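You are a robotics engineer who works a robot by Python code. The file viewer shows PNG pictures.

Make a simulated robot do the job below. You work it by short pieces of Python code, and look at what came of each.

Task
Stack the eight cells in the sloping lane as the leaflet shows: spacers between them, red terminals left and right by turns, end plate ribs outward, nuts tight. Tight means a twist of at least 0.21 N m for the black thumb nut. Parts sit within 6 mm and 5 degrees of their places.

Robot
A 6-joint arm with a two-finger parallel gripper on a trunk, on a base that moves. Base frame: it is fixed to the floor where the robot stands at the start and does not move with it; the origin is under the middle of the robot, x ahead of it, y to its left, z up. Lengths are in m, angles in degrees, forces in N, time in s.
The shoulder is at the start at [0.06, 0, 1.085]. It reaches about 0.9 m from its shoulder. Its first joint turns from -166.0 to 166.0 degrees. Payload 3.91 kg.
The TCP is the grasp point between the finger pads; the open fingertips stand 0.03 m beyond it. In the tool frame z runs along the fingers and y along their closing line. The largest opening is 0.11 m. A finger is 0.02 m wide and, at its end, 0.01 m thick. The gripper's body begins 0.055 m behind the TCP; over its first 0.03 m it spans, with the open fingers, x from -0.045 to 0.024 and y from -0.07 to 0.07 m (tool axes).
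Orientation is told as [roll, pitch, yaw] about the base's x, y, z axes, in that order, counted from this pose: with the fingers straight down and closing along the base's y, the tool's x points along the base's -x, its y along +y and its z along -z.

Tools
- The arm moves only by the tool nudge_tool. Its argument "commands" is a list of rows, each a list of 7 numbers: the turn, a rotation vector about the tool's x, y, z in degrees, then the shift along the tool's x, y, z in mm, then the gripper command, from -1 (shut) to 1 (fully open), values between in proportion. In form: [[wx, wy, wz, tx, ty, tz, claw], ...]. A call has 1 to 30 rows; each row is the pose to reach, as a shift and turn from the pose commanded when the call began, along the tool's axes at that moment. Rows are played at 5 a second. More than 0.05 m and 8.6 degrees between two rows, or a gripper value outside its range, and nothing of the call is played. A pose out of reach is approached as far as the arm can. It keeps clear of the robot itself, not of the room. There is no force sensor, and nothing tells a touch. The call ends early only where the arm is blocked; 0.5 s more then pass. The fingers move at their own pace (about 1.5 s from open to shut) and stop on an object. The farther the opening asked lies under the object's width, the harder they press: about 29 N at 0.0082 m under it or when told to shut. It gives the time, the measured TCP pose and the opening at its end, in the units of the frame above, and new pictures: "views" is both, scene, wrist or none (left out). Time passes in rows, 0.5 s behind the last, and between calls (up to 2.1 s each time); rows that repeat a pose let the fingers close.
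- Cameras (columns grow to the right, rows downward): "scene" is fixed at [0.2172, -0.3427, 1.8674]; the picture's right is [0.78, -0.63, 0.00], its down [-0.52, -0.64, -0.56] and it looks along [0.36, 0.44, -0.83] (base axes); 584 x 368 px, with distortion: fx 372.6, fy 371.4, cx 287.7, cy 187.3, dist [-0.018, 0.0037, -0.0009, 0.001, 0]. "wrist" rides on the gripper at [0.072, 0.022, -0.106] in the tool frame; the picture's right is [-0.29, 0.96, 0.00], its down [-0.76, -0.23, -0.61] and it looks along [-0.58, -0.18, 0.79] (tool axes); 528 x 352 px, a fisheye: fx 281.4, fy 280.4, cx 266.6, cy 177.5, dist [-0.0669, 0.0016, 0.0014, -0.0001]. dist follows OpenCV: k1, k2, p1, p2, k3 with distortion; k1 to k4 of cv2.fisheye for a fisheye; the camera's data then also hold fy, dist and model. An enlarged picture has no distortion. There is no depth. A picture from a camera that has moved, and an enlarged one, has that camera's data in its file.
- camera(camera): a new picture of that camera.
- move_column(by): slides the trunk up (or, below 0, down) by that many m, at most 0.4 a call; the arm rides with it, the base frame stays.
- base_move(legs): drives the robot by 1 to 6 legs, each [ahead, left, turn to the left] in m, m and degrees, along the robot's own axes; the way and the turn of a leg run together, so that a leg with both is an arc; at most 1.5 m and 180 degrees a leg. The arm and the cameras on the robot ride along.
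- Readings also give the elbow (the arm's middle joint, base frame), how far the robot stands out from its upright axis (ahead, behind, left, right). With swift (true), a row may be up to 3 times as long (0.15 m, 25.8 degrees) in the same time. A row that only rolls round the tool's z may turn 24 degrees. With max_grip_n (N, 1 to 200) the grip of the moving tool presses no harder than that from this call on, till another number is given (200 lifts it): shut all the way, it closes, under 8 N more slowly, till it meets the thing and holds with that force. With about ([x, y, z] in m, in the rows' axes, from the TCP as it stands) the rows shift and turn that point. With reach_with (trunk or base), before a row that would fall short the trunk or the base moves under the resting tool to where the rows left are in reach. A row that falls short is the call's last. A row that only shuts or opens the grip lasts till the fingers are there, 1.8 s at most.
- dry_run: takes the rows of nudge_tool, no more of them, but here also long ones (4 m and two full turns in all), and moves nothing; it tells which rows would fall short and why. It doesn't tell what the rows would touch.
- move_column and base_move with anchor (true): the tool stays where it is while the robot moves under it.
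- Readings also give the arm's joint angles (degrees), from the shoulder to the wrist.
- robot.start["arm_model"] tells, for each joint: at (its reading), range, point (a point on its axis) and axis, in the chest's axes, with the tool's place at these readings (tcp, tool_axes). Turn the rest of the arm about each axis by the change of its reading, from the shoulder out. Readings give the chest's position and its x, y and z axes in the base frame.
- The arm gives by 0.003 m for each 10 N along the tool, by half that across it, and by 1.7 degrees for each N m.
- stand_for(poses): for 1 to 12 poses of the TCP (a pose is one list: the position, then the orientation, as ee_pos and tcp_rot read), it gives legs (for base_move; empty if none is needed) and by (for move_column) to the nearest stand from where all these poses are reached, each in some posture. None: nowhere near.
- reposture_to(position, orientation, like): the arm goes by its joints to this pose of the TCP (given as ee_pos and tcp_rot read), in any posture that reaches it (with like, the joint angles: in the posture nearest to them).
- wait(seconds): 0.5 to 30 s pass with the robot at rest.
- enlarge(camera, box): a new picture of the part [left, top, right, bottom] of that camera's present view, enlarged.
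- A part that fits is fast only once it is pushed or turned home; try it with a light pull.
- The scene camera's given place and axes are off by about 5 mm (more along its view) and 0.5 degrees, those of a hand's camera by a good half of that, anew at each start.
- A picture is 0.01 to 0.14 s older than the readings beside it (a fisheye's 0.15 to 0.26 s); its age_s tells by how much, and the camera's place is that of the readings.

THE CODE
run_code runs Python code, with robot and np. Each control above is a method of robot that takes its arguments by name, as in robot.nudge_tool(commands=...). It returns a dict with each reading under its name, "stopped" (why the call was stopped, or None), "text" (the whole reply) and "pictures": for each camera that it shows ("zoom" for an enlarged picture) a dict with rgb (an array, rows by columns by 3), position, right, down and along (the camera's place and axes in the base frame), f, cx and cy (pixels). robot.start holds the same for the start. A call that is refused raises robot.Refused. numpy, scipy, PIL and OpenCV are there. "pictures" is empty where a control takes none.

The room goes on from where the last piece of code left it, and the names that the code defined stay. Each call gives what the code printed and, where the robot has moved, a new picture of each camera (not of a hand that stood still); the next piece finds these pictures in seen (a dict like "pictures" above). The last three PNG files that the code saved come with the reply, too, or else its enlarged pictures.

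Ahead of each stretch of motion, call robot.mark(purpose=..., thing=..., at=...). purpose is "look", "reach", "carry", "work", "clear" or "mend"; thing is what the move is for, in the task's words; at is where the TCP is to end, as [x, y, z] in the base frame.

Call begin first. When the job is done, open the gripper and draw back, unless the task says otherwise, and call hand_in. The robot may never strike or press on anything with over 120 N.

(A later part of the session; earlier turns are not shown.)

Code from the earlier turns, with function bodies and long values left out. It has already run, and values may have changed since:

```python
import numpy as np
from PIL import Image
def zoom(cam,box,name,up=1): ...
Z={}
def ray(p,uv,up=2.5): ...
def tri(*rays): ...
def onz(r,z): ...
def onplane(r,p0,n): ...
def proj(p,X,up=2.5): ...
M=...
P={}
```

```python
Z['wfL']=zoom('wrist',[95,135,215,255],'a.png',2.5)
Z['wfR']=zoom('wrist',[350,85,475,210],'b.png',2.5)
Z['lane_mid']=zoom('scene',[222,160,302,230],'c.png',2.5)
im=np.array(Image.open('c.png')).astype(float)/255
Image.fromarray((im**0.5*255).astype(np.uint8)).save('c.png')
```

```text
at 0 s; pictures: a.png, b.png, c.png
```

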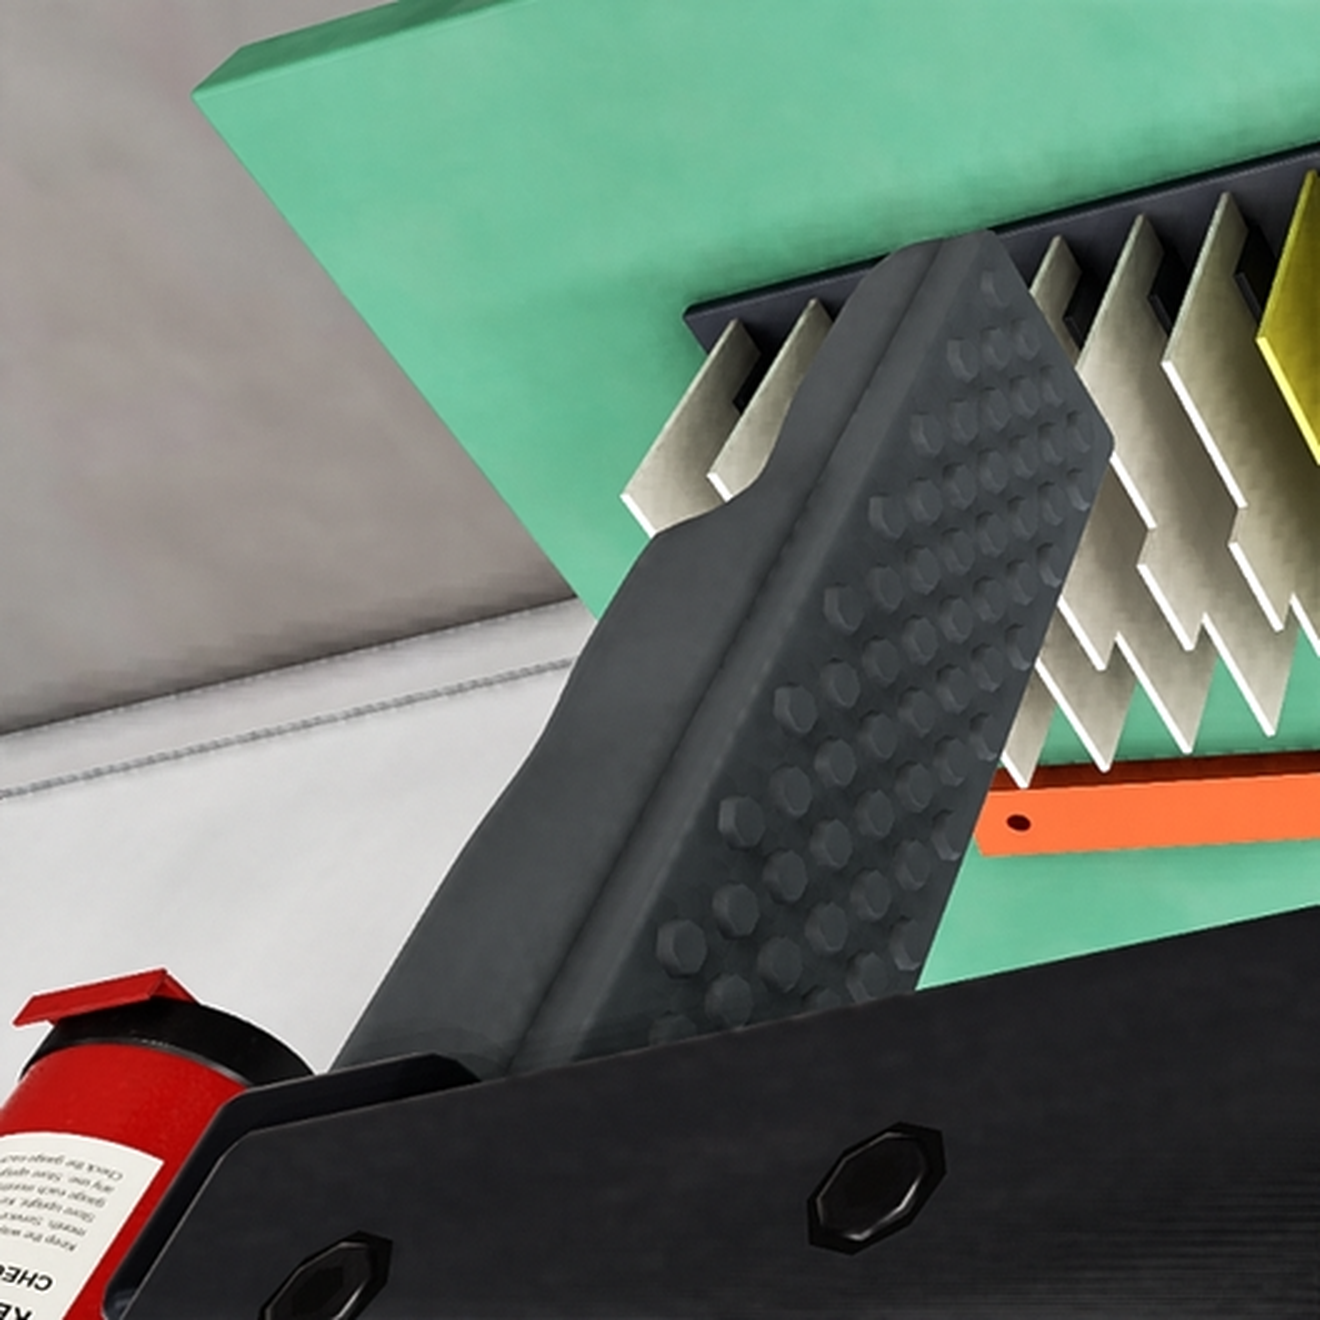

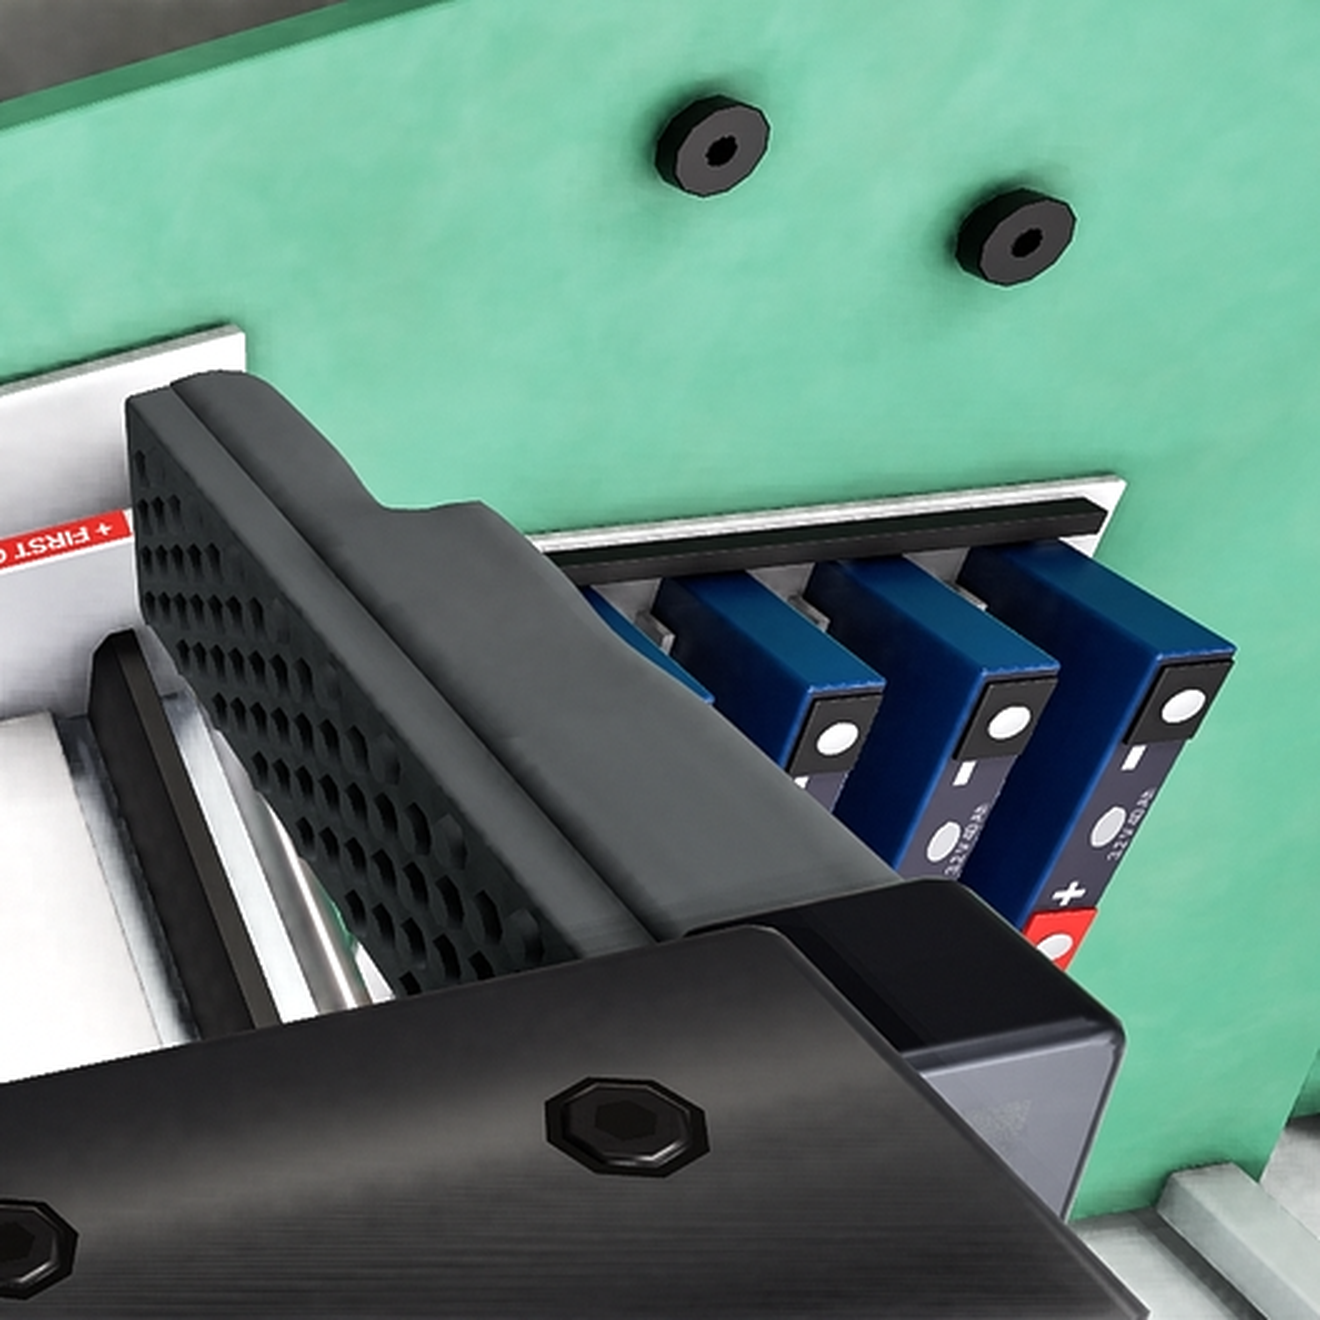

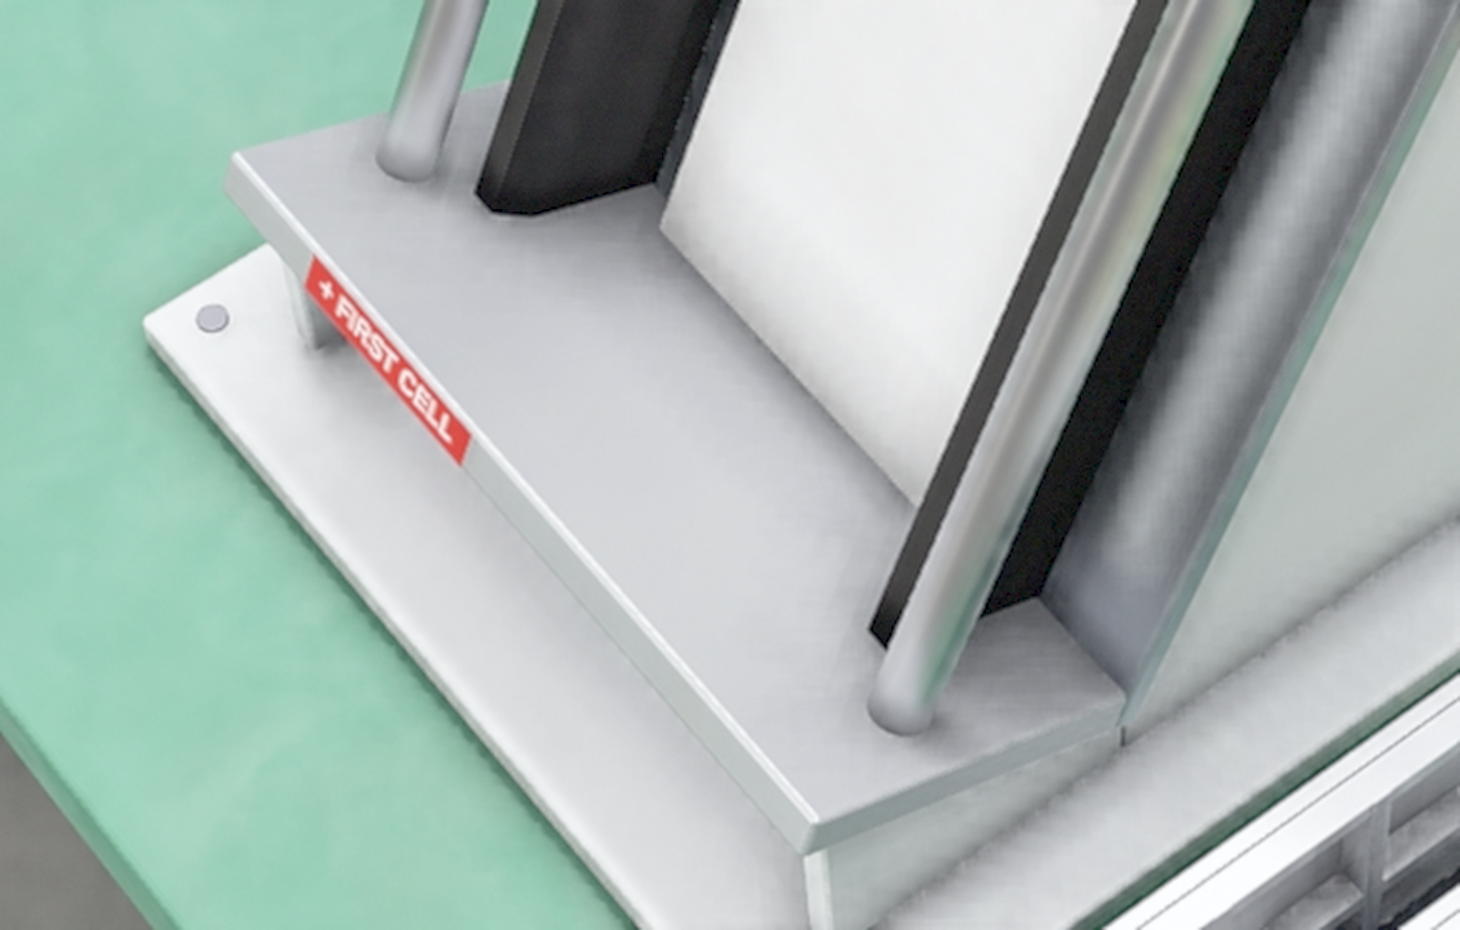

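```python
from scipy.spatial.transform import Rotation as Rot
from scipy.optimize import least_squares
R0=np.diag([-1.,1,-1])
def rpy2R(rpy): return Rot.from_euler('xyz',rpy,degrees=True).as_matrix()@R0
def R2rpy(R): return Rot.from_matrix(R@R0.T).as_euler('xyz',degrees=True)
st=robot.start
p0=np.array(st['ee_pos']);Rs=rpy2R(st['tcp_rot'])
w=st['pictures']['wrist']
print('cam in tool',Rs.T@(w['position']-p0),Rs.T@w['right'],Rs.T@w['down'],Rs.T@w['along'])
for nm,pts in [('wfR',[(127,400),(170,385),(225,371),(265,382),(330,440),(385,505),(430,508),(478,502),(560,565),(620,640),(895,880),(583,958),(660,940)]),('wfL',[(990,231),(900,247),(830,330),(770,470),(735,503),(655,537),(540,745),(335,1068),(565,1062)])]:
    for uv in pts:
        o,d=ray(Z[nm],uv); o=Rs.T@(o-p0); d=Rs.T@d
        print(nm,uv,1000*onplane((o,d),np.array([0.01,0,0]),np.array([1.,0,0])))
# table edge
for nm,uv in [('lane_lo',(0,298)),('lane_lo',(490,930)),('rack2',(0,535)),('rack2',(305,930)),('rack2',(1290,930)),('wfL',(192,96)),('w_cells',(0,347)),('w_cells',(1210,0))]:
    print(nm,uv,onz(ray(Z[nm],uv),0.759))
```

```text
cam in tool [ 0.0708  0.0215 -0.1064] [-0.2898  0.9571  0.0034] [-0.7605 -0.2281 -0.6081] [-0.5811 -0.1788  0.7939]
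wfR (127, 400) [10.     54.6689 22.0255]
wfR (170, 385) [10.     57.8721 22.5379]
wfR (225, 371) [10.     61.6819 22.3556]
wfR (265, 382) [10.     63.2776 18.9072]
wfR (330, 440) [10.     63.6545  8.0608]
wfR (385, 505) [10.     63.1924 -1.923 ]
wfR (430, 508) [10.     65.1226 -3.618 ]
wfR (478, 502) [10.     67.5586 -4.3371]
wfR (560, 565) [ 10.      68.1083 -13.2073]
wfR (620, 640) [ 10.      67.2305 -21.5676]
wfR (895, 880) [ 10.      67.7102 -43.4098]
wfR (583, 958) [ 10.      54.9089 -44.1215]
wfR (660, 940) [ 10.      58.0839 -44.0184]
wfL (990, 231) [ 10.     -48.714   21.7944]
wfL (900, 247) [ 10.     -55.6219  23.0536]
wfL (830, 330) [ 10.     -57.5951  14.2017]
wfL (770, 470) [ 10.     -56.082   -0.7743]
wfL (735, 503) [ 10.     -57.3197  -3.3761]
wfL (655, 537) [ 10.     -61.8672  -4.8085]
wfL (540, 745) [ 10.     -61.1815 -21.7182]
wfL (335, 1068) [ 10.     -61.9133 -41.6494]
wfL (565, 1062) [ 10.     -49.0924 -44.2278]
lane_lo (0, 298) [0.4142 0.5014 0.759 ]
lane_lo (490, 930) [0.4096 0.1578 0.759 ]
rack2 (0, 535) [ 0.4073 -0.046   0.759 ]
rack2 (305, 930) [ 0.4049 -0.2028  0.759 ]
rack2 (1290, 930) [ 0.6419 -0.396   0.759 ]
wfL (192, 96) [ 0.4019 -0.3889  0.759 ]
w_cells (0, 347) [0.4119 0.4555 0.759 ]
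w_cells (1210, 0) [0.419  0.8475 0.759 ]
at 0 s; pictures: none, as the robot has not moved
```

```python
lib='''
import numpy as np
from scipy.spatial.transform import Rotation as Rot
from scipy.optimize import least_squares
'''
# parametric bundle adjustment
class BA:
    def __init__(s): s.par={}; s.pri={}; s.obs=[]; s.pts={}; s.extra=[]
    def P(s,name,val,sig=None):
        s.par[name]=np.atleast_1d(np.array(val,float))
        if sig is not None: s.pri[name]=(s.par[name].copy(),sig)
    def pack(s): return np.concatenate(list(s.par.values()))
    def unpack(s,x):
        q={};i=0
        for k,v in s.par.items():
            q[k]=x[i:i+len(v)] if len(v)>1 else x[i]; i+=len(v)
        return q
def camR(p): 
    R=np.stack([p['right'],p['down'],p['along']],1); U,_,V=np.linalg.svd(R); return U@V
def corr(p,q):
    """corrected camera dict"""
    k=p['cam']; R=camR(p)
    pos=p['position']+R@q[k+'_t']; R2=R@Rot.from_rotvec(np.radians(q[k+'_r'])).as_matrix()
    g=p.get('grp')
    if g is not None and g+'_t' in q:
        pos=pos+q[g+'_t']; R2=Rot.from_rotvec(np.radians(q[g+'_r'])).as_matrix()@R2
    o=dict(p); o.update(position=pos,right=R2[:,0],down=R2[:,1],along=R2[:,2]); return o
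for k,v in Z.items():
    v['cam']='w' if k.startswith('w') else 's'
    if v['cam']=='w': v['grp']='g0'
def laneF(q):
    a=np.radians(q['slope']);Rz=Rot.from_euler('z',q['lyaw'],degrees=True).as_matrix()
    e=Rz@[0,1,0];u=Rz@[np.sin(a),0,np.cos(a)];n=Rz@[-np.cos(a),0,np.sin(a)]
    return q['O'],np.stack([e,u,n],1)
def L(f):
    def g(q):
        O,A=laneF(q); return O+A@np.array(f(q),float)
    return g
def RK(f):
    def g(q):
        return q['RO']+Rot.from_euler('z',q['ryaw'],degrees=True).as_matrix()@np.array(f(q),float)
    return g
def CT(f):
    def g(q):
        return q['CO']+Rot.from_euler('z',q['cyaw'],degrees=True).as_matrix()@np.array(f(q),float)
    return g
B=BA()
B.P('s_t',[0,0,0],np.array([.004,.004,.007]));B.P('s_r',[0,0,0],0.4)
B.P('w_t',[0,0,0],0.003);B.P('w_r',[0,0,0],0.3)
B.P('g0_t',[0,0,0],0.0005);B.P('g0_r',[0,0,0],0.08)
B.P('O',[0.613,0.254,0.815]);B.P('slope',22);B.P('lyaw',-0.8)
for k,v in dict(fw=.125,fn=.095,ww=.06,wl=.31,bn=-.01,bl=.33,rw=.105,rn=.049,rl=.29,rs=.26,gi=.076,go=.088,gc=.08,gn=.05,gn2=.04,gl=.26).items(): B.P(k,v,0.05)
B.P('RO',[0.603,0.054,0.862]);B.P('ryaw',-0.8);B.P('pw',.074,.01);B.P('pt',.0135,.01);B.P('ph',.098,.01);B.P('tabw',.018,.01);B.P('tabh',.018,.01)
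B.P('ry',[-.042,-.08,-.11,-.14],.02);B.P('rp',.03,.005)
B.P('CO',[0.74,0.673,0.871]);B.P('cyaw',-10);B.P('cp',.058,.01);B.P('cq',.16,.02);B.P('ct',.054,.01)
pts=B.pts;obs=B.obs
def ob(name,f,*o,sig=2.):
    if f is not None: pts[name]=f
    for im,uv in o: obs.append((name,im,np.array(uv,float),sig))
def free(name,*o,sig=2.):
    x,_=tri(*[ray(Z[a],uv) for a,uv in o]);B.P(name,x);ob(name,lambda q,n=name:q[n],*o,sig=sig)
ob('footFR',L(lambda q:(-q['fw'],0,q['fn'])),('lane_lo',(790,668)),('w_lane',(179,584)),('lane_mid',(817,823)),sig=3)
ob('footFL',L(lambda q:(q['fw'],0,q['fn'])),('lane_lo',(385,199)),('lane_mid',(236,152)),sig=3)
ob('footBR',L(lambda q:(-q['fw'],0,q['bn'])),('lane_mid',(1126,696)),('w_lane',(245,764)),sig=3)
ob('whiteBL',L(lambda q:(q['ww'],0,0)),('lane_lo',(683,252)),('w_lane',(833,612)),('lane_mid',(660,230)))
ob('whiteBR',L(lambda q:(-q['ww'],0,0)),('w_lane',(444,704)))
ob('whiteTL',L(lambda q:(q['ww'],q['wl'],0)),('lane_hi',(644,212)),('cells',(1108,300)),sig=3)
ob('whiteTR',L(lambda q:(-q['ww'],q['wl'],0)),('lane_hi',(893,428)),('cells',(1375,535)),sig=3)
ob('backTL',L(lambda q:(q['fw'],q['bl'],q['bn'])),('lane_hi',(567,46)),('cells',(1024,121)),sig=3)
ob('backTR',L(lambda q:(-q['fw'],q['bl'],q['bn'])),('lane_hi',(1082,488)),sig=3)
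ob('rodLb',L(lambda q:(q['rw'],0,q['rn'])),('lane_mid',(407,158)),sig=3)
ob('rodRb',L(lambda q:(-q['rw'],0,q['rn'])),('lane_mid',(902,706)),('w_lane',(272,655)),sig=3)
ob('rodLt',L(lambda q:(q['rw'],q['rl'],q['rn'])),('rodL',(623,363)),sig=3)
ob('rodRt',L(lambda q:(-q['rw'],q['rl'],q['rn'])),('rodR',(658,424)),sig=3)
ob('rodLs',L(lambda q:(q['rw'],q['rs'],q['rn'])),('rodL',(547,602)),sig=3)
ob('rodRs',L(lambda q:(-q['rw'],q['rs'],q['rn'])),('rodR',(551,668)),sig=3)
ob('gLto',L(lambda q:(q['go'],q['gl'],q['gn'])),('rodL',(720,722)),sig=3)
ob('gLtc',L(lambda q:(q['gc'],q['gl'],q['gn'])),('rodL',(767,772)),sig=3)
ob('gLti',L(lambda q:(q['gi'],q['gl'],q['gn2'])),('rodL',(868,790)),sig=8)
ob('gLtob',L(lambda q:(q['go'],q['gl'],q['bn'])),('rodL',(1104,669)),sig=3)
ob('gLtib',L(lambda q:(q['gi'],q['gl'],q['bn'])),('rodL',(1183,744)),sig=3)
ob('gRto',L(lambda q:(-q['go'],q['gl'],q['gn'])),('rodR',(492,574)),sig=3)
ob('gRtc',L(lambda q:(-q['gc'],q['gl'],q['gn'])),('rodR',(438,519)),sig=3)
ob('gRti',L(lambda q:(-q['gi'],q['gl'],q['gn2'])),('rodR',(474,469)),sig=3)
ob('gRtob',L(lambda q:(-q['go'],q['gl'],q['bn'])),('rodR',(876,482)),sig=3)
ob('gRtib',L(lambda q:(-q['gi'],q['gl'],q['bn'])),('rodR',(781,397)),sig=3)
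ob('gLbo',L(lambda q:(q['go'],0,q['gn'])),('lane_mid',(475,192)),('w_lane',(940,507)))
ob('gLbc',L(lambda q:(q['gc'],0,q['gn'])),('lane_mid',(493,211)),('w_lane',(912,513)))
ob('gLbi',L(lambda q:(q['gi'],0,q['gn2'])),('lane_mid',(535,215)),('w_lane',(888,536)))
ob('gLbib',L(lambda q:(q['gi'],0,q['bn'])),('lane_mid',(655,183)),('w_lane',(882,617)),sig=3)
ob('gRbc',L(lambda q:(-q['gc'],0,q['gn'])),('lane_mid',(869,629)),('w_lane',(359,646)))
ob('gRbo',L(lambda q:(-q['go'],0,q['gn'])),('w_lane',(331,652)))
ob('gRbi',L(lambda q:(-q['gi'],0,q['gn2'])),('w_lane',(381,660)))
ob('gRbob',L(lambda q:(-q['go'],0,q['bn'])),('lane_mid',(1040,598)),sig=3)
for i,nm in enumerate(['ep1','ep2']):
    for suf,sx,sy in [('nl',-1,1),('nr',-1,-1),('fl',1,1),('fr',1,-1)]:
        ob(nm+suf,RK(lambda q,i=i,sx=sx,sy=sy:(sx*q['pw'],(q['ry'][0] if i else 0)+sy*q['pt']/2,0)),*M[nm+'_'+suf])
for i,nm in [(1,'y1'),(2,'y2'),(3,'s1')]:
    for suf,sx in [('n',-1),('f',1)]:
        ob(nm+suf,RK(lambda q,i=i,sx=sx:(sx*q['pw'],q['ry'][i],0)),*M[nm+'_'+suf],sig=3)
ob('s1tn',RK(lambda q:(-q['tabw'],q['ry'][3],q['tabh'])),*M['s1_tn'],sig=3)
ob('s1tf',RK(lambda q:(q['tabw'],q['ry'][3],q['tabh'])),*M['s1_tf'],sig=3)
ob('s1b',RK(lambda q:(-q['pw'],q['ry'][3],-q['ph'])),*M['s1_b'],sig=3)
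ob('y1b',RK(lambda q:(-q['pw'],q['ry'][1],-q['ph'])),*M['y1_b'],sig=3)
ob('s7n',RK(lambda q:(-q['pw'],q['ry'][3]-6*q['rp'],0)),('rack2',(784,749)),('wfL',(623,495)),sig=3)
ob('s7b',RK(lambda q:(-q['pw'],q['ry'][3]-6*q['rp'],-q['ph'])),('rack2',(734,829)),('wfL',(735,319)),sig=3)
ob('s7f',RK(lambda q:(q['pw'],q['ry'][3]-6*q['rp'],0)),('rack2',(1129,437)),sig=3)
ob('c4neg',CT(lambda q:(-q['ct'],0,0)),*M['c4neg'],('wfR',(1183,705)))
ob('c4pos',CT(lambda q:(q['ct'],0,0)),*M['c4pos'])
ob('c3neg',CT(lambda q:(-q['ct'],-q['cp'],0)),*M['c3neg'],('wfR',(1010,722)))
ob('c2neg',CT(lambda q:(-q['ct'],-2*q['cp'],0)),*M['c2neg'],('wfR',(837,739)))
ob('c1neg',CT(lambda q:(-q['ct'],-3*q['cp'],0)),('cells',(574,600)))
ob('c3pos',CT(lambda q:(q['ct'],-q['cp'],0)),('cells',(706,303)),('rodL',(145,399)))
ob('c2pos',CT(lambda q:(q['ct'],-2*q['cp'],0)),('cells',(772,397)),('rodL',(349,686)))
ob('c1pos',CT(lambda q:(q['ct'],-3*q['cp'],0)),('cells',(841,494)))
ob('c8neg',CT(lambda q:(q['cq']-q['ct'],0,0)),('cells',(784,161)))
ob('c8pos',CT(lambda q:(q['cq']+q['ct'],0,0)),('cells',(1024,73)))
ob('c7neg',CT(lambda q:(q['cq']-q['ct'],-q['cp'],0)),('cells',(850,249)),('rodL',(586,232)))
ob('c6neg',CT(lambda q:(q['cq']-q['ct'],-2*q['cp'],0)),('cells',(919,340)),('rodL',(798,512)))
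B.P('nutz',.786);B.P('barz',.771)
for nm,zz in [('nut1','nutz'),('nut2','nutz'),('barh1','barz'),('barh2','barz')]:
    B.P(nm,P[nm][:2]);ob(nm,lambda q,nm=nm,zz=zz:np.r_[q[nm],q[zz]],*M[nm])
free('screwFR',*M['screwFR'],*M['screwFR2'])
# finger corners in the wrist camera (tool frame, nominal mount as read)
def TL(p,R,v): return lambda q:p+q['g0_t']+R@np.array(v)
B.extra.append(lambda q:[(np.linalg.norm(q['barh1']-q['barh2'])-2*q['rw'])/0.0003])
def resid(x,detail=False):
    q=B.unpack(x);r=[];cams={};out=[]
    for name,im,uv,sig in B.obs:
        if im not in cams: cams[im]=corr(Z[im],q)
        d=proj(cams[im],B.pts[name](q))[0]-uv; r+=list(d/sig)
        if detail: out.append((name,im,d))
    for k,(v,s) in B.pri.items(): r+=list(np.atleast_1d((q[k]-v)/s))
    for f in B.extra: r+=list(f(q))
    return out if detail else np.array(r)
def solve(show=5):
    global Q
    s=least_squares(resid,B.pack(),loss='soft_l1',f_scale=2,x_scale='jac')
    Q=B.unpack(s.x)
    for k in B.par: B.par[k]=np.atleast_1d(Q[k]).copy()
    C=np.linalg.pinv(s.jac.T@s.jac);sd=B.unpack(np.sqrt(np.diag(C)))
    print('cost',s.cost,len(s.fun))
    for nme,im,d in resid(s.x,True):
        if np.linalg.norm(d)>show: print('  res',nme,im,d.round(1))
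    return sd
sd=solve()
for k in Q: print(k,np.round(Q[k],4),'+-',np.round(sd[k],4))
```

```text
cost 28.713169209360583 296
  res footBR lane_mid [ 3.3 -4.3]
  res rodRb lane_mid [-2.3  5.2]
  res rodRb w_lane [-0.5 -7.6]
  res gLti rodL [ 5.9 -1.2]
s_t [ 0.0006 -0.0016  0.0014] +- [0.0034 0.0029 0.0057]
s_r [-0.2893  0.0291  0.2196] +- [0.1027 0.1588 0.2081]
w_t [-0.0007 -0.0007 -0.0002] +- [0.0028 0.0028 0.0027]
w_r [0.0555 0.0599 0.0073] +- [0.1551 0.1751 0.1952]
g0_t [-0. -0. -0.] +- [0.0005 0.0005 0.0005]
g0_r [0.0047 0.0027 0.0022] +- [0.0776 0.0779 0.0789]
O [0.6145 0.2545 0.8064] +- [0.0048 0.0038 0.0072]
slope 24.1929 +- 0.1596
lyaw -0.8798 +- 0.2417
fw 0.1251 +- 0.0013
fn 0.0942 +- 0.0011
ww 0.0604 +- 0.0007
wl 0.3206 +- 0.0032
bn -0.0099 +- 0.0005
bl 0.3418 +- 0.0034
rw 0.106 +- 0.001
rn 0.0519 +- 0.0007
rl 0.3004 +- 0.003
rs 0.2734 +- 0.0027
gi 0.0758 +- 0.0008
go 0.0893 +- 0.0009
gc 0.081 +- 0.0008
gn 0.0417 +- 0.0006
gn2 0.032 +- 0.0006
gl 0.2693 +- 0.0026
RO [0.6044 0.0527 0.8567] +- [0.0045 0.0032 0.0067]
ryaw -0.8024 +- 0.2413
pw 0.0743 +- 0.0007
pt 0.0133 +- 0.0003
ph 0.0975 +- 0.0013
tabw 0.0179 +- 0.0005
tabh 0.0182 +- 0.0007
ry [-0.0423 -0.0805 -0.1106 -0.1408] +- [0.0005 0.0009 0.0011 0.0014]
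rp 0.0303 +- 0.0003
CO [0.746  0.6796 0.8618] +- [0.0066 0.0073 0.007 ]
cyaw -10.194 +- 0.2724
cp 0.0586 +- 0.0006
cq 0.1714 +- 0.0017
ct 0.0545 +- 0.0006
nutz 0.7712 +- 0.0084
barz 0.7649 +- 0.0078
nut1 [0.4833 0.5611] +- [0.0046 0.0065]
nut2 [0.5469 0.6669] +- [0.0053 0.0076]
barh1 [ 0.8135 -0.0801] +- [0.0064 0.0041]
barh2 [ 0.7686 -0.2871] +- [0.0061 0.005 ]
screwFR [0.5142 0.1176 0.7652] +- [0.004  0.0032 0.0076]
at 0 s; pictures: none, as the robot has not moved
```

```python
AM=robot.start['arm_model']
def Ry(a): return Rot.from_euler('y',a,degrees=True).as_matrix()
def Rz(a): return Rot.from_euler('z',a,degrees=True).as_matrix()
def Rx(a): return Rot.from_euler('x',a,degrees=True).as_matrix()
def fk_model(qd):
    R=np.array(AM['tool_axes']).T.copy();p=np.array(AM['tcp'],float)
    for i in range(6,-1,-1):
        ax=np.array(AM['axis'][i],float)
        if not ax.any(): continue
        ax/=np.linalg.norm(ax);c=np.array(AM['point'][i])
        Rr=Rot.from_rotvec(ax*np.radians(qd[i]-AM['at'][i])).as_matrix()
        p=c+Rr@(p-c);R=Rr@R
    return p,R
print(fk_model([0]*7), fk_model([0,0,0,90,0,0,0]))
LU=np.array([-0.030,0.364]);LF=np.array([0.030,0.336]);LT=0.205
def fk(qd):
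    R1=Rz(-qd[0]);R2=R1@Ry(qd[1]);el=np.array([.06,0,0])+R2@[LU[0],0,LU[1]]
    R4=R2@Ry(qd[3]);W=el+R4@[LF[0],0,LF[1]]
    R=R4@Rz(qd[4])@Ry(qd[5])@Rz(qd[6])
    return W+R[:,2]*LT,R,el,W
for t in [AM['at'],[20,30,0,100,50,-60,80]]:
    print(fk(t)[:2],fk_model(t))
print(robot.start['joint angles'],robot.start['text'])
```

```text
(array([ 0.0599, -0.0013,  0.9052]), array([[ 1.    ,  0.    , -0.0002],
       [-0.    ,  1.    , -0.0006],
       [ 0.0002,  0.0006,  1.    ]])) (array([ 0.571 , -0.0009,  0.3343]), array([[ 0.0002, -0.    ,  1.    ],
       [ 0.0006,  1.    ,  0.    ],
       [-1.    ,  0.0006,  0.0002]]))
(array([0.277 , 0.1703, 0.2301]), array([[-1.    ,  0.0002, -0.0001],
       [ 0.0002,  1.    , -0.0001],
       [ 0.0001, -0.0001, -1.    ]])) (array([0.277 , 0.1695, 0.2304]), array([[-1.    ,  0.0002,  0.    ],
       [ 0.0002,  1.    ,  0.0007],
       [ 0.    ,  0.0007, -1.    ]]))
(array([ 0.5266, -0.3145,  0.1128]), array([[ 0.7695, -0.4332,  0.4693],
       [ 0.4644, -0.1249, -0.8768],
       [ 0.4385,  0.8926,  0.105 ]])) (array([ 0.5265, -0.3154,  0.1129]), array([[ 0.7695, -0.4333,  0.4692],
       [ 0.4641, -0.1254, -0.8769],
       [ 0.4388,  0.8925,  0.1046]]))
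[-38.1, -3.7, 0.0, 75.9, 0.0, 107.7, 38.1] time_s: 0.0
ee_pos: [0.2766, 0.1707, 1.3146]
tcp_rot: [0.1, -0.1, 0.0]
width: 0.1101
joint angles: [-38.1, -3.7, 0.0, 75.9, 0.0, 107.7, 38.1]
elbow: [0.0174, -0.0301, 1.4477]
trunk travel left (down, up): [-0.525, 0.065]
robot x, y, heading: [-0.0001, 0.0029, 0.0]
stands out: [0.331, 0.296, 0.296, 0.296]
chest position: [0.0005, 0.0016, 1.0845]
chest axes: [[1.0, 0.0, 0.0], [0.0, 1.0, -0.0007], [0.0, 0.0007, 1.0]]
at 0 s; pictures: none, as the robot has not moved
```

```python
LIM=np.array([[-164,164],[-84,118],[0,0],[2,152],[-164,164],[-115,115],[-172,172]],float)
def wrap(a): return (a+180)%360-180
def ik(p,R,base=(0,0,0),cz=1.0845,prev=None,flip=False):
    Rb=Rz(base[2]);pc=Rb.T@(np.array(p)-[base[0],base[1],cz]);Rc=Rb.T@R
    W=pc-LT*Rc[:,2]-[.06,0,0]
    q1=-np.degrees(np.arctan2(W[1],W[0]));r=np.hypot(W[0],W[1]);D=np.hypot(r,W[2])
    lu=np.linalg.norm(LU);lf=np.linalg.norm(LF)
    c=(D*D-lu*lu-lf*lf)/(2*lu*lf)
    if abs(c)>1: return None,D
    b=np.arccos(c);au=np.arctan2(*LU);af=np.arctan2(*LF)
    q4=np.degrees(b+au-af)
    q2=np.degrees(np.arctan2(r,W[2])-np.arctan2(lf*np.sin(b),lu+lf*np.cos(b))-au)
    Rw=(Rz(-q1)@Ry(q2+q4)).T@Rc
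    q6=np.degrees(np.arccos(np.clip(Rw[2,2],-1,1)));q5=np.degrees(np.arctan2(Rw[1,2],Rw[0,2]));q7=np.degrees(np.arctan2(Rw[2,1],-Rw[2,0]))
    s=[np.array([q1,q2,0,q4,q5,q6,q7]),np.array([q1,q2,0,q4,wrap(q5+180),-q6,wrap(q7+180)])]
    if prev is None: return s[int(flip)],D
    for a in s:
        a[4]=prev[4]+wrap(a[4]-prev[4]);a[6]=prev[6]+wrap(a[6]-prev[6])
    return min(s,key=lambda a:np.abs(a-prev).sum()),D
O,A=laneF(Q);E_,U_,N_=A.T
def laneR(sgn):  # sgn=+1: tool x = left (tool y up the lane)
    z=-N_;x=sgn*E_;return np.stack([x,np.cross(z,x),z],1)
def lp(e,u,n): return O+A@np.array([e,u,n])
Rnut=np.stack([np.cross(E_,-U_),E_,-U_],1)
tests={'ep1':([.604,.053,.866],R0),'s1':([.603,-.088,.888],R0),'s7':([.60,-.27,.888],R0),'c1':([.715,.507,.868],R0),'c4':([.746,.68,.868],R0),'c5':([.884,.477,.868],R0),'c8':([.915,.65,.868],R0),
'lo+':(lp(0,.02,.106),laneR(1)),'lo-':(lp(0,.02,.106),laneR(-1)),'loout':(lp(0,.03,.17),laneR(1)),'hi':(lp(0,.27,.106),laneR(1)),'hiout':(lp(0,.27,.17),laneR(1)),'nutL':(lp(.106,.32,.052),Rnut),'nutR':(lp(-.106,.32,.052),Rnut),'bar':([.79,-.18,.79],R0)}
for base,cz in [((0,0,0),1.0845),((0.09,0.1,0),1.0845),((0.09,0.45,0),1.0845),((0.2,0.55,0),1.0845),((0.2,0.25,0),1.14)]:
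    print(base,cz)
    for k,(p,R) in tests.items():
        qq,D=ik(p,R,base,cz);print('  ',k,None if qq is None else qq.round(0),round(D,3))
for ks in [['ep1','lo+','loout'],['s1','s7','lo+','hi'],['c1','lo+','lo-'],['c1','s1','lo+'],['c4','lo+'],['c5'],['c8'],['c8','hi'],['nutL'],['nutR'],['nutL','nutR'],['bar']]:
    try:
        r=robot.stand_for(poses=[list(map(float,tests[k][0]))+list(map(float,R2rpy(tests[k][1]))) for k in ks]);print(ks,r['text'])
    except Exception as ex: print(ks,ex)
```

```text
(0, 0, 0) 1.0845
   ep1 [-6. 59.  0. 68.  0. 53.  6.] 0.547
   s1 [ 9. 57.  0. 67.  0. 56. -9.] 0.55
   s7 [ 27.  64.   0.  52.   0.  64. -27.] 0.604
   c1 None 0.828
   c4 None 0.966
   c5 None 0.952
   c8 None 1.074
   lo+ [ -43.   62.    0.  100. -129.   54. -105.] 0.403
   lo- [ -43.   62.    0.  100. -129.   54.   75.] 0.403
   loout [ -49.   55.    0.  109. -123.   56. -105.] 0.357
   hi [ -34.   37.    0.   86.  -98.   32. -154.] 0.47
   hiout [ -39.   29.    0.   95.  -95.   36. -155.] 0.431
   nutL None 0.837
   nutR None 0.768
   bar None 0.757
(0.09, 0.1, 0) 1.0845
   ep1 [ 6. 50.  0. 89.  0. 41. -6.] 0.457
   s1 [ 23.  50.   0.  82.   0.  48. -23.] 0.491
   s7 [ 39.  61.   0.  58.   0.  60. -39.] 0.583
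   c1 [-36.  88.   0.   5.   0.  86.  36.] 0.696
   c4 None 0.832
   c5 None 0.825
   c8 None 0.942
   lo+ [ -40.   62.    0.  123. -140.   70.  -87.] 0.28
   lo- [ -40.   62.    0.  123. -140.   70.   93.] 0.28
   loout [ -50.   55.    0.  132. -132.   71.  -84.] 0.23
   hi [ -28.   22.    0.  112. -119.   31. -134.] 0.345
   hiout [ -34.   12.    0.  119. -108.   33. -143.] 0.307
   nutL None 0.719
   nutR [ -4.  59.   0.  25.   2. 120.   6.] 0.67
   bar None 0.704
(0.09, 0.45, 0) 1.0845
   ep1 [ 41.  66.   0.  52.   0.  62. -41.] 0.603
   s1 None 0.703
   s7 None 0.849
   c1 [-6. 61.  0. 62.  0. 56.  6.] 0.568
   c4 [-21.  72.   0.  39.   0.  68.  21.] 0.639
   c5 None 0.735
   c8 None 0.791
   lo+ [ 45.  61.   0. 120. 136.  66. -91.] 0.3
   lo- [ 45.  61.   0. 120. 136.  66.  89.] 0.3
   loout [ 55.  54.   0. 128. 127.  67. -92.] 0.253
   hi [ 33.  24.   0. 108. 114.  32. -42.] 0.362
   hiout [ 39.  15.   0. 115. 104.  36. -35.] 0.326
   nutL [  8.  61.   0.  21.  -4. 122.  -9.] 0.678
   nutR None 0.734
   bar None 0.903
(0.2, 0.55, 0) 1.0845
   ep1 [ 55.  67.   0.  51.   0.  62. -55.] 0.605
   s1 None 0.724
   s7 None 0.888
   c1 [ 5. 49.  0. 89.  0. 42. -5.] 0.457
   c4 [-15.  54.   0.  79.   0.  47.  15.] 0.503
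   c5 [ 7. 70.  0. 43.  0. 66. -7.] 0.628
   c8 [-9. 77.  0. 29.  0. 74.  9.] 0.663
   lo+ [ 75.  61.   0. 114. 104.  65. -85.] 0.33
   lo- [ 75.  61.   0. 114. 104.  65.  95.] 0.33
   loout [ 85.  54.   0. 119.  92.  65. -81.] 0.307
   hi [ 58.  24.   0. 109.  92.  50. -36.] 0.358
   hiout [ 67.  17.   0. 113.  84.  57. -32.] 0.339
   nutL [ 20.  43.   0.  53.  -8. 107. -20.] 0.6
   nutR [ 38.  68.   0.   7. -17. 124. -44.] 0.695
   bar None 0.907
(0.2, 0.25, 0) 1.14
   ep1 [ 30.  53.   0. 100.   0.  27. -30.] 0.402
   s1 [ 45.  56.   0.  83.   0.  41. -45.] 0.484
   s7 [ 57.  73.   0.  45.   0.  62. -57.] 0.623
   c1 [-29.  63.   0.  73.   0.  44.  29.] 0.527
   c4 [-42.  80.   0.  34.   0.  66.  42.] 0.652
   c5 [-20.  83.   0.  27.   0.  70.  20.] 0.667
   c8 None 0.77
   lo+ [  -6.   96.    0.  137. -173.  118.  -84.] 0.204
   lo- [  -6.   96.    0.  137. -173.  118.   96.] 0.204
   loout [ -21.  108.    0.  145. -152.  133.  -61.] 0.155
   hi [  -2.   16.    0.  140. -176.   41.  -92.] 0.186
   hiout [  -4.   -1.    0.  148. -172.   33.  -95.] 0.14
   nutL [-12.  42.   0.  65.   5.  97.  12.] 0.56
   nutR [ 11.  41.   0.  66.  -4.  97. -10.] 0.556
   bar [ 39. 100.   0.   4.   0.  76. -39.] 0.698
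['ep1', 'lo+', 'loout'] legs: []
by: 0.0
['s1', 's7', 'lo+', 'hi'] legs: [[0.075, 0.0, 0.0]]
by: 0.0
['c1', 'lo+', 'lo-'] legs: [[0.15, 0.45, 0.0]]
by: 0.0
['c1', 's1', 'lo+'] legs: [[0.3, 0.0, 0.0]]
by: 0.0
['c4', 'lo+'] legs: [[0.225, 0.45, 0.0]]
by: 0.0
['c5'] legs: [[0.3, 0.3, 0.0]]
by: 0.0
['c8'] legs: [[0.375, 0.525, 0.0]]
by: 0.0
['c8', 'hi'] legs: [[0.375, 0.525, 0.0]]
by: 0.0
['nutL'] legs: [[0.3, 0.075, 0.0]]
by: 0.0
['nutR'] legs: [[0.225, 0.075, 0.0]]
by: 0.0
['nutL', 'nutR'] legs: [[0.3, 0.075, 0.0]]
by: 0.0
['bar'] legs: [[0.225, 0.0, 0.0]]
by: 0.0
at 0 s; pictures: scene, wrist
```

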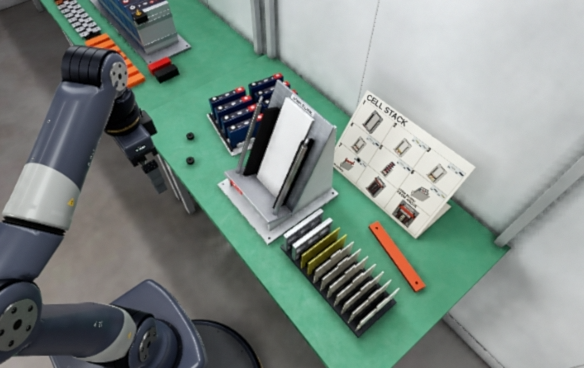

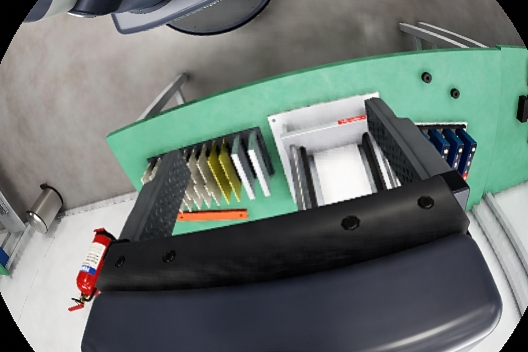

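```python
Z2={}
Z2['body']=zoom('scene',[60,230,290,368],'a.png',2.5)
Z2['wbody']=zoom('wrist',[90,0,330,140],'b.png',2.0)
Z2['legs']=zoom('wrist',[360,0,528,120],'c.png',2.0)
```

```text
at 0 s; pictures: a.png, b.png, c.png
```

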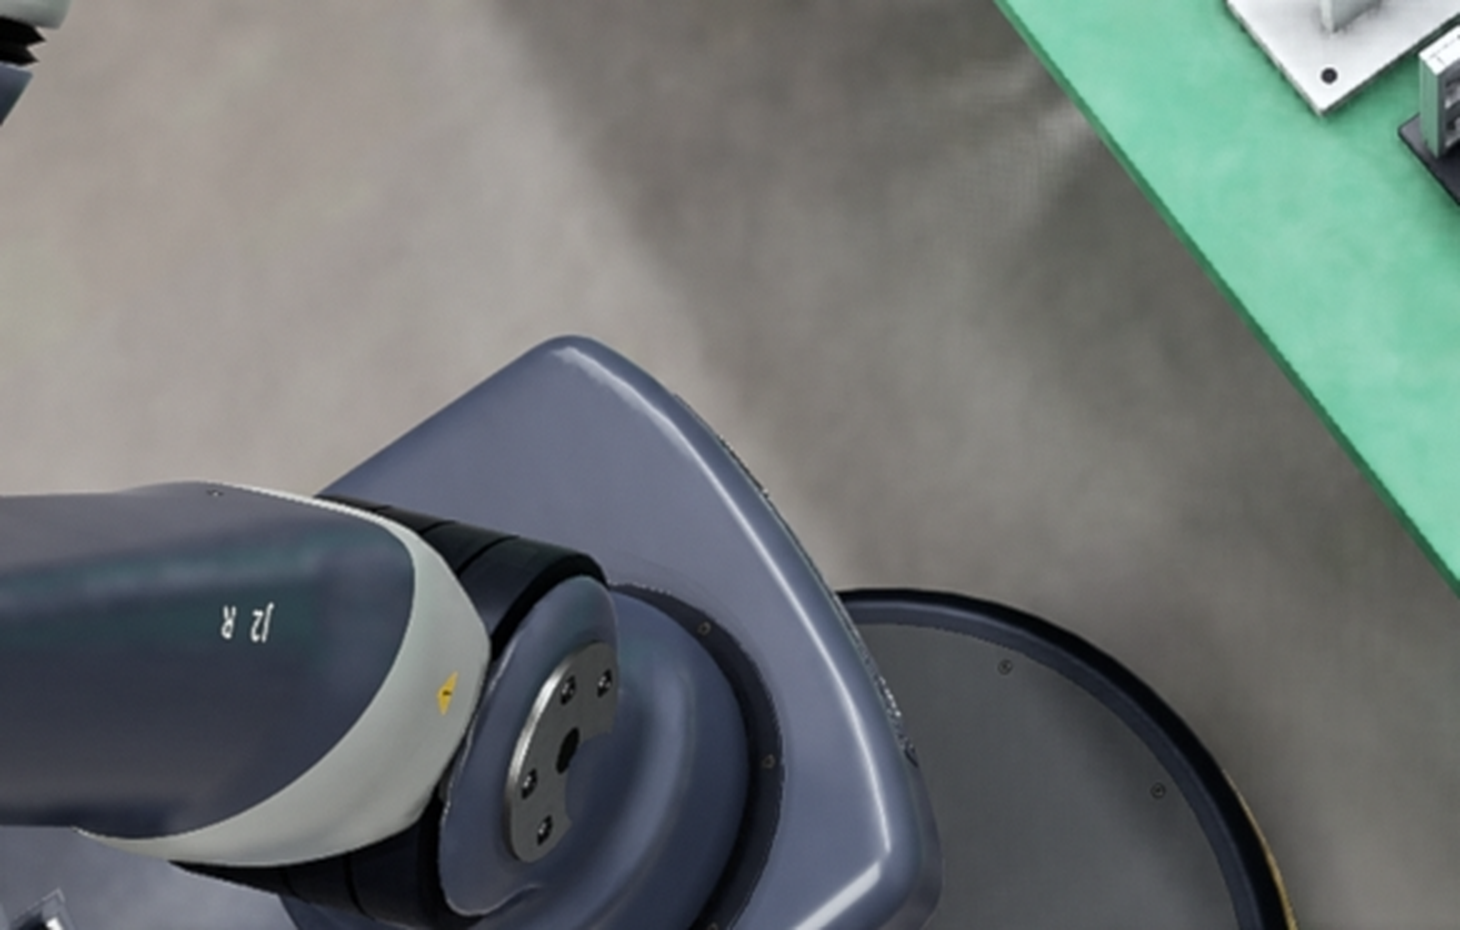

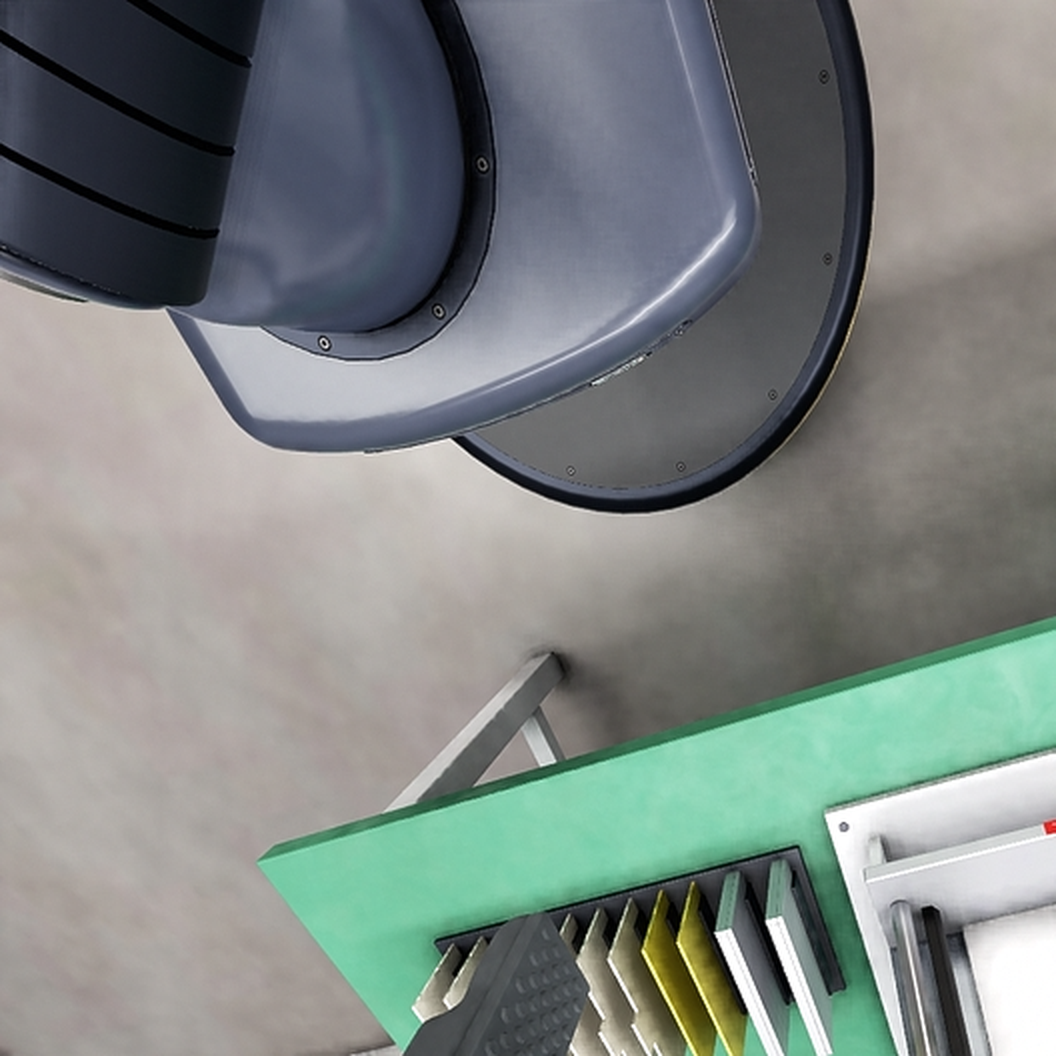

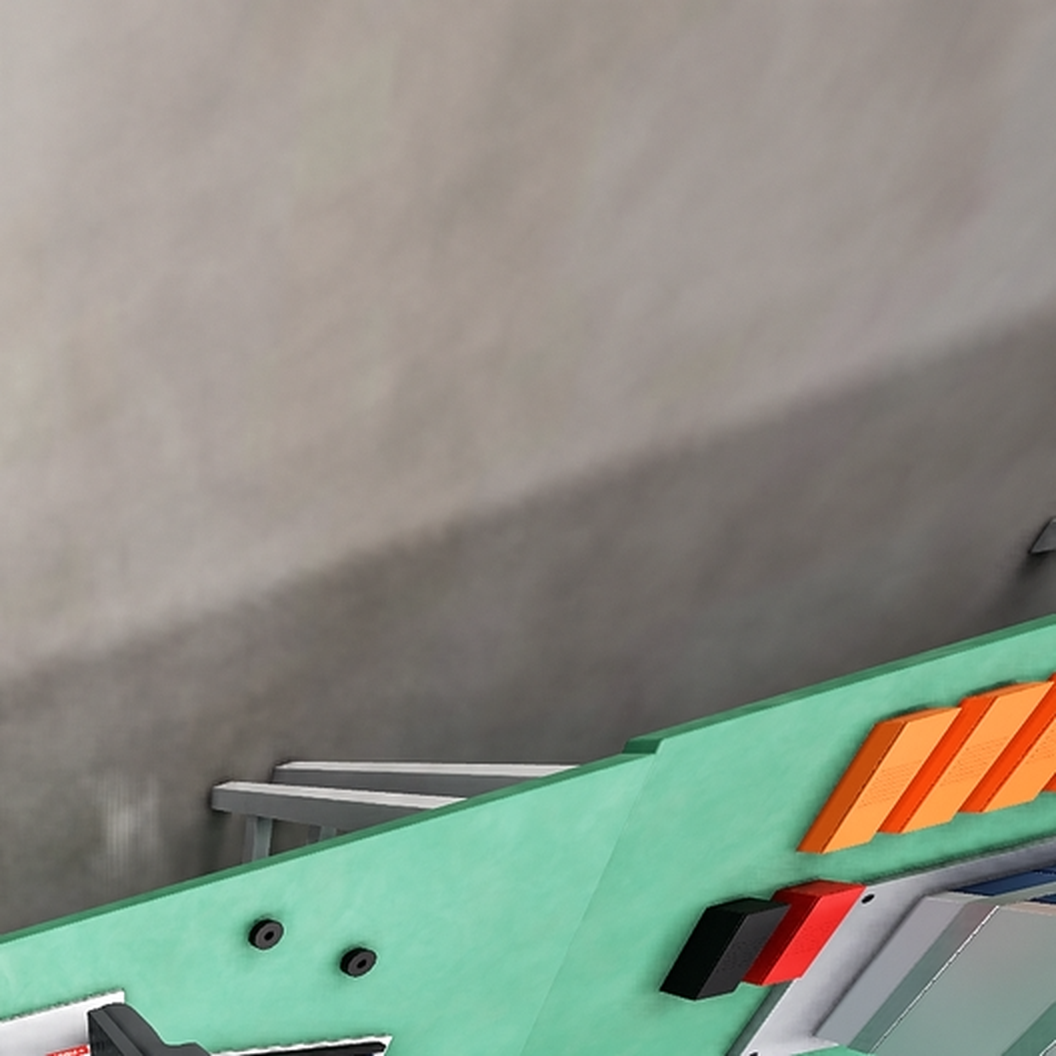

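```python
for uv in [(570,335),(680,395),(830,580),(935,830),(935,910)]:
    print('trunk',onz(ray(Z2['body'],uv),0.89))
for uv in [(260,440),(380,452),(600,385),(740,280),(762,210)]:
    print('trunk w',onz(ray(Z2['wbody'],uv,2),0.89))
for uv in [(640,513),(800,440),(873,200)]:
    print('base w',onz(ray(Z2['wbody'],uv,2),0.2))
print('legR',onz(ray(Z2['wbody'],(550,653),2),0))
print('legL',onz(ray(Z2['legs'],(212,790),2),0),onz(ray(Z2['legs'],(275,768),2),0),onz(ray(Z['lane_lo'],(62,598)),0))
```

```text
trunk [0.1519 0.1782 0.89  ]
trunk [0.1759 0.1244 0.89  ]
trunk [0.1857 0.017  0.89  ]
trunk [ 0.1685 -0.0904  0.89  ]
trunk [ 0.1536 -0.1142  0.89  ]
trunk w [ 0.1541 -0.1021  0.89  ]
trunk w [ 0.177  -0.0447  0.89  ]
trunk w [0.1847 0.0797 0.89  ]
trunk w [0.1671 0.1621 0.89  ]
trunk w [0.1469 0.1804 0.89  ]
base w [ 0.2914 -0.0757  0.2   ]
base w [0.2766 0.1418 0.2   ]
base w [0.0973 0.2801 0.2   ]
legR [ 0.4449 -0.341   0.    ]
legL [0.465  0.8465 0.    ] [0.4631 0.9694 0.    ] [0.4627 0.8547 0.    ]
at 0 s; pictures: none, as the robot has not moved
```

```python
CMD={'p':np.array([0.2772,0.1709,1.3147]),'R':R0.copy()}
def rows_of(poses,cmd=None):
    c=cmd or CMD;out=[]
    for p,R,g in poses:
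        out.append([float(v) for v in np.r_[np.degrees(Rot.from_matrix(c['R'].T@R).as_rotvec()),1000*c['R'].T@(np.array(p)-c['p']),g]])
    return out
for d in [0.6,0.64,0.66,0.68,0.695]:
    r=robot.dry_run(commands=rows_of([([0.06+d,0,0.87],R0,1)]));print(d,r['text'])
print(r.keys())
```

```text
0.6 every row is in reach
0.64 every row is in reach
0.66 every row is in reach
0.68 every row is in reach
0.695 every row is in reach
dict_keys(['stopped', 'text', 'every row is in reach', 'pictures'])
at 0 s; pictures: scene, wrist
```

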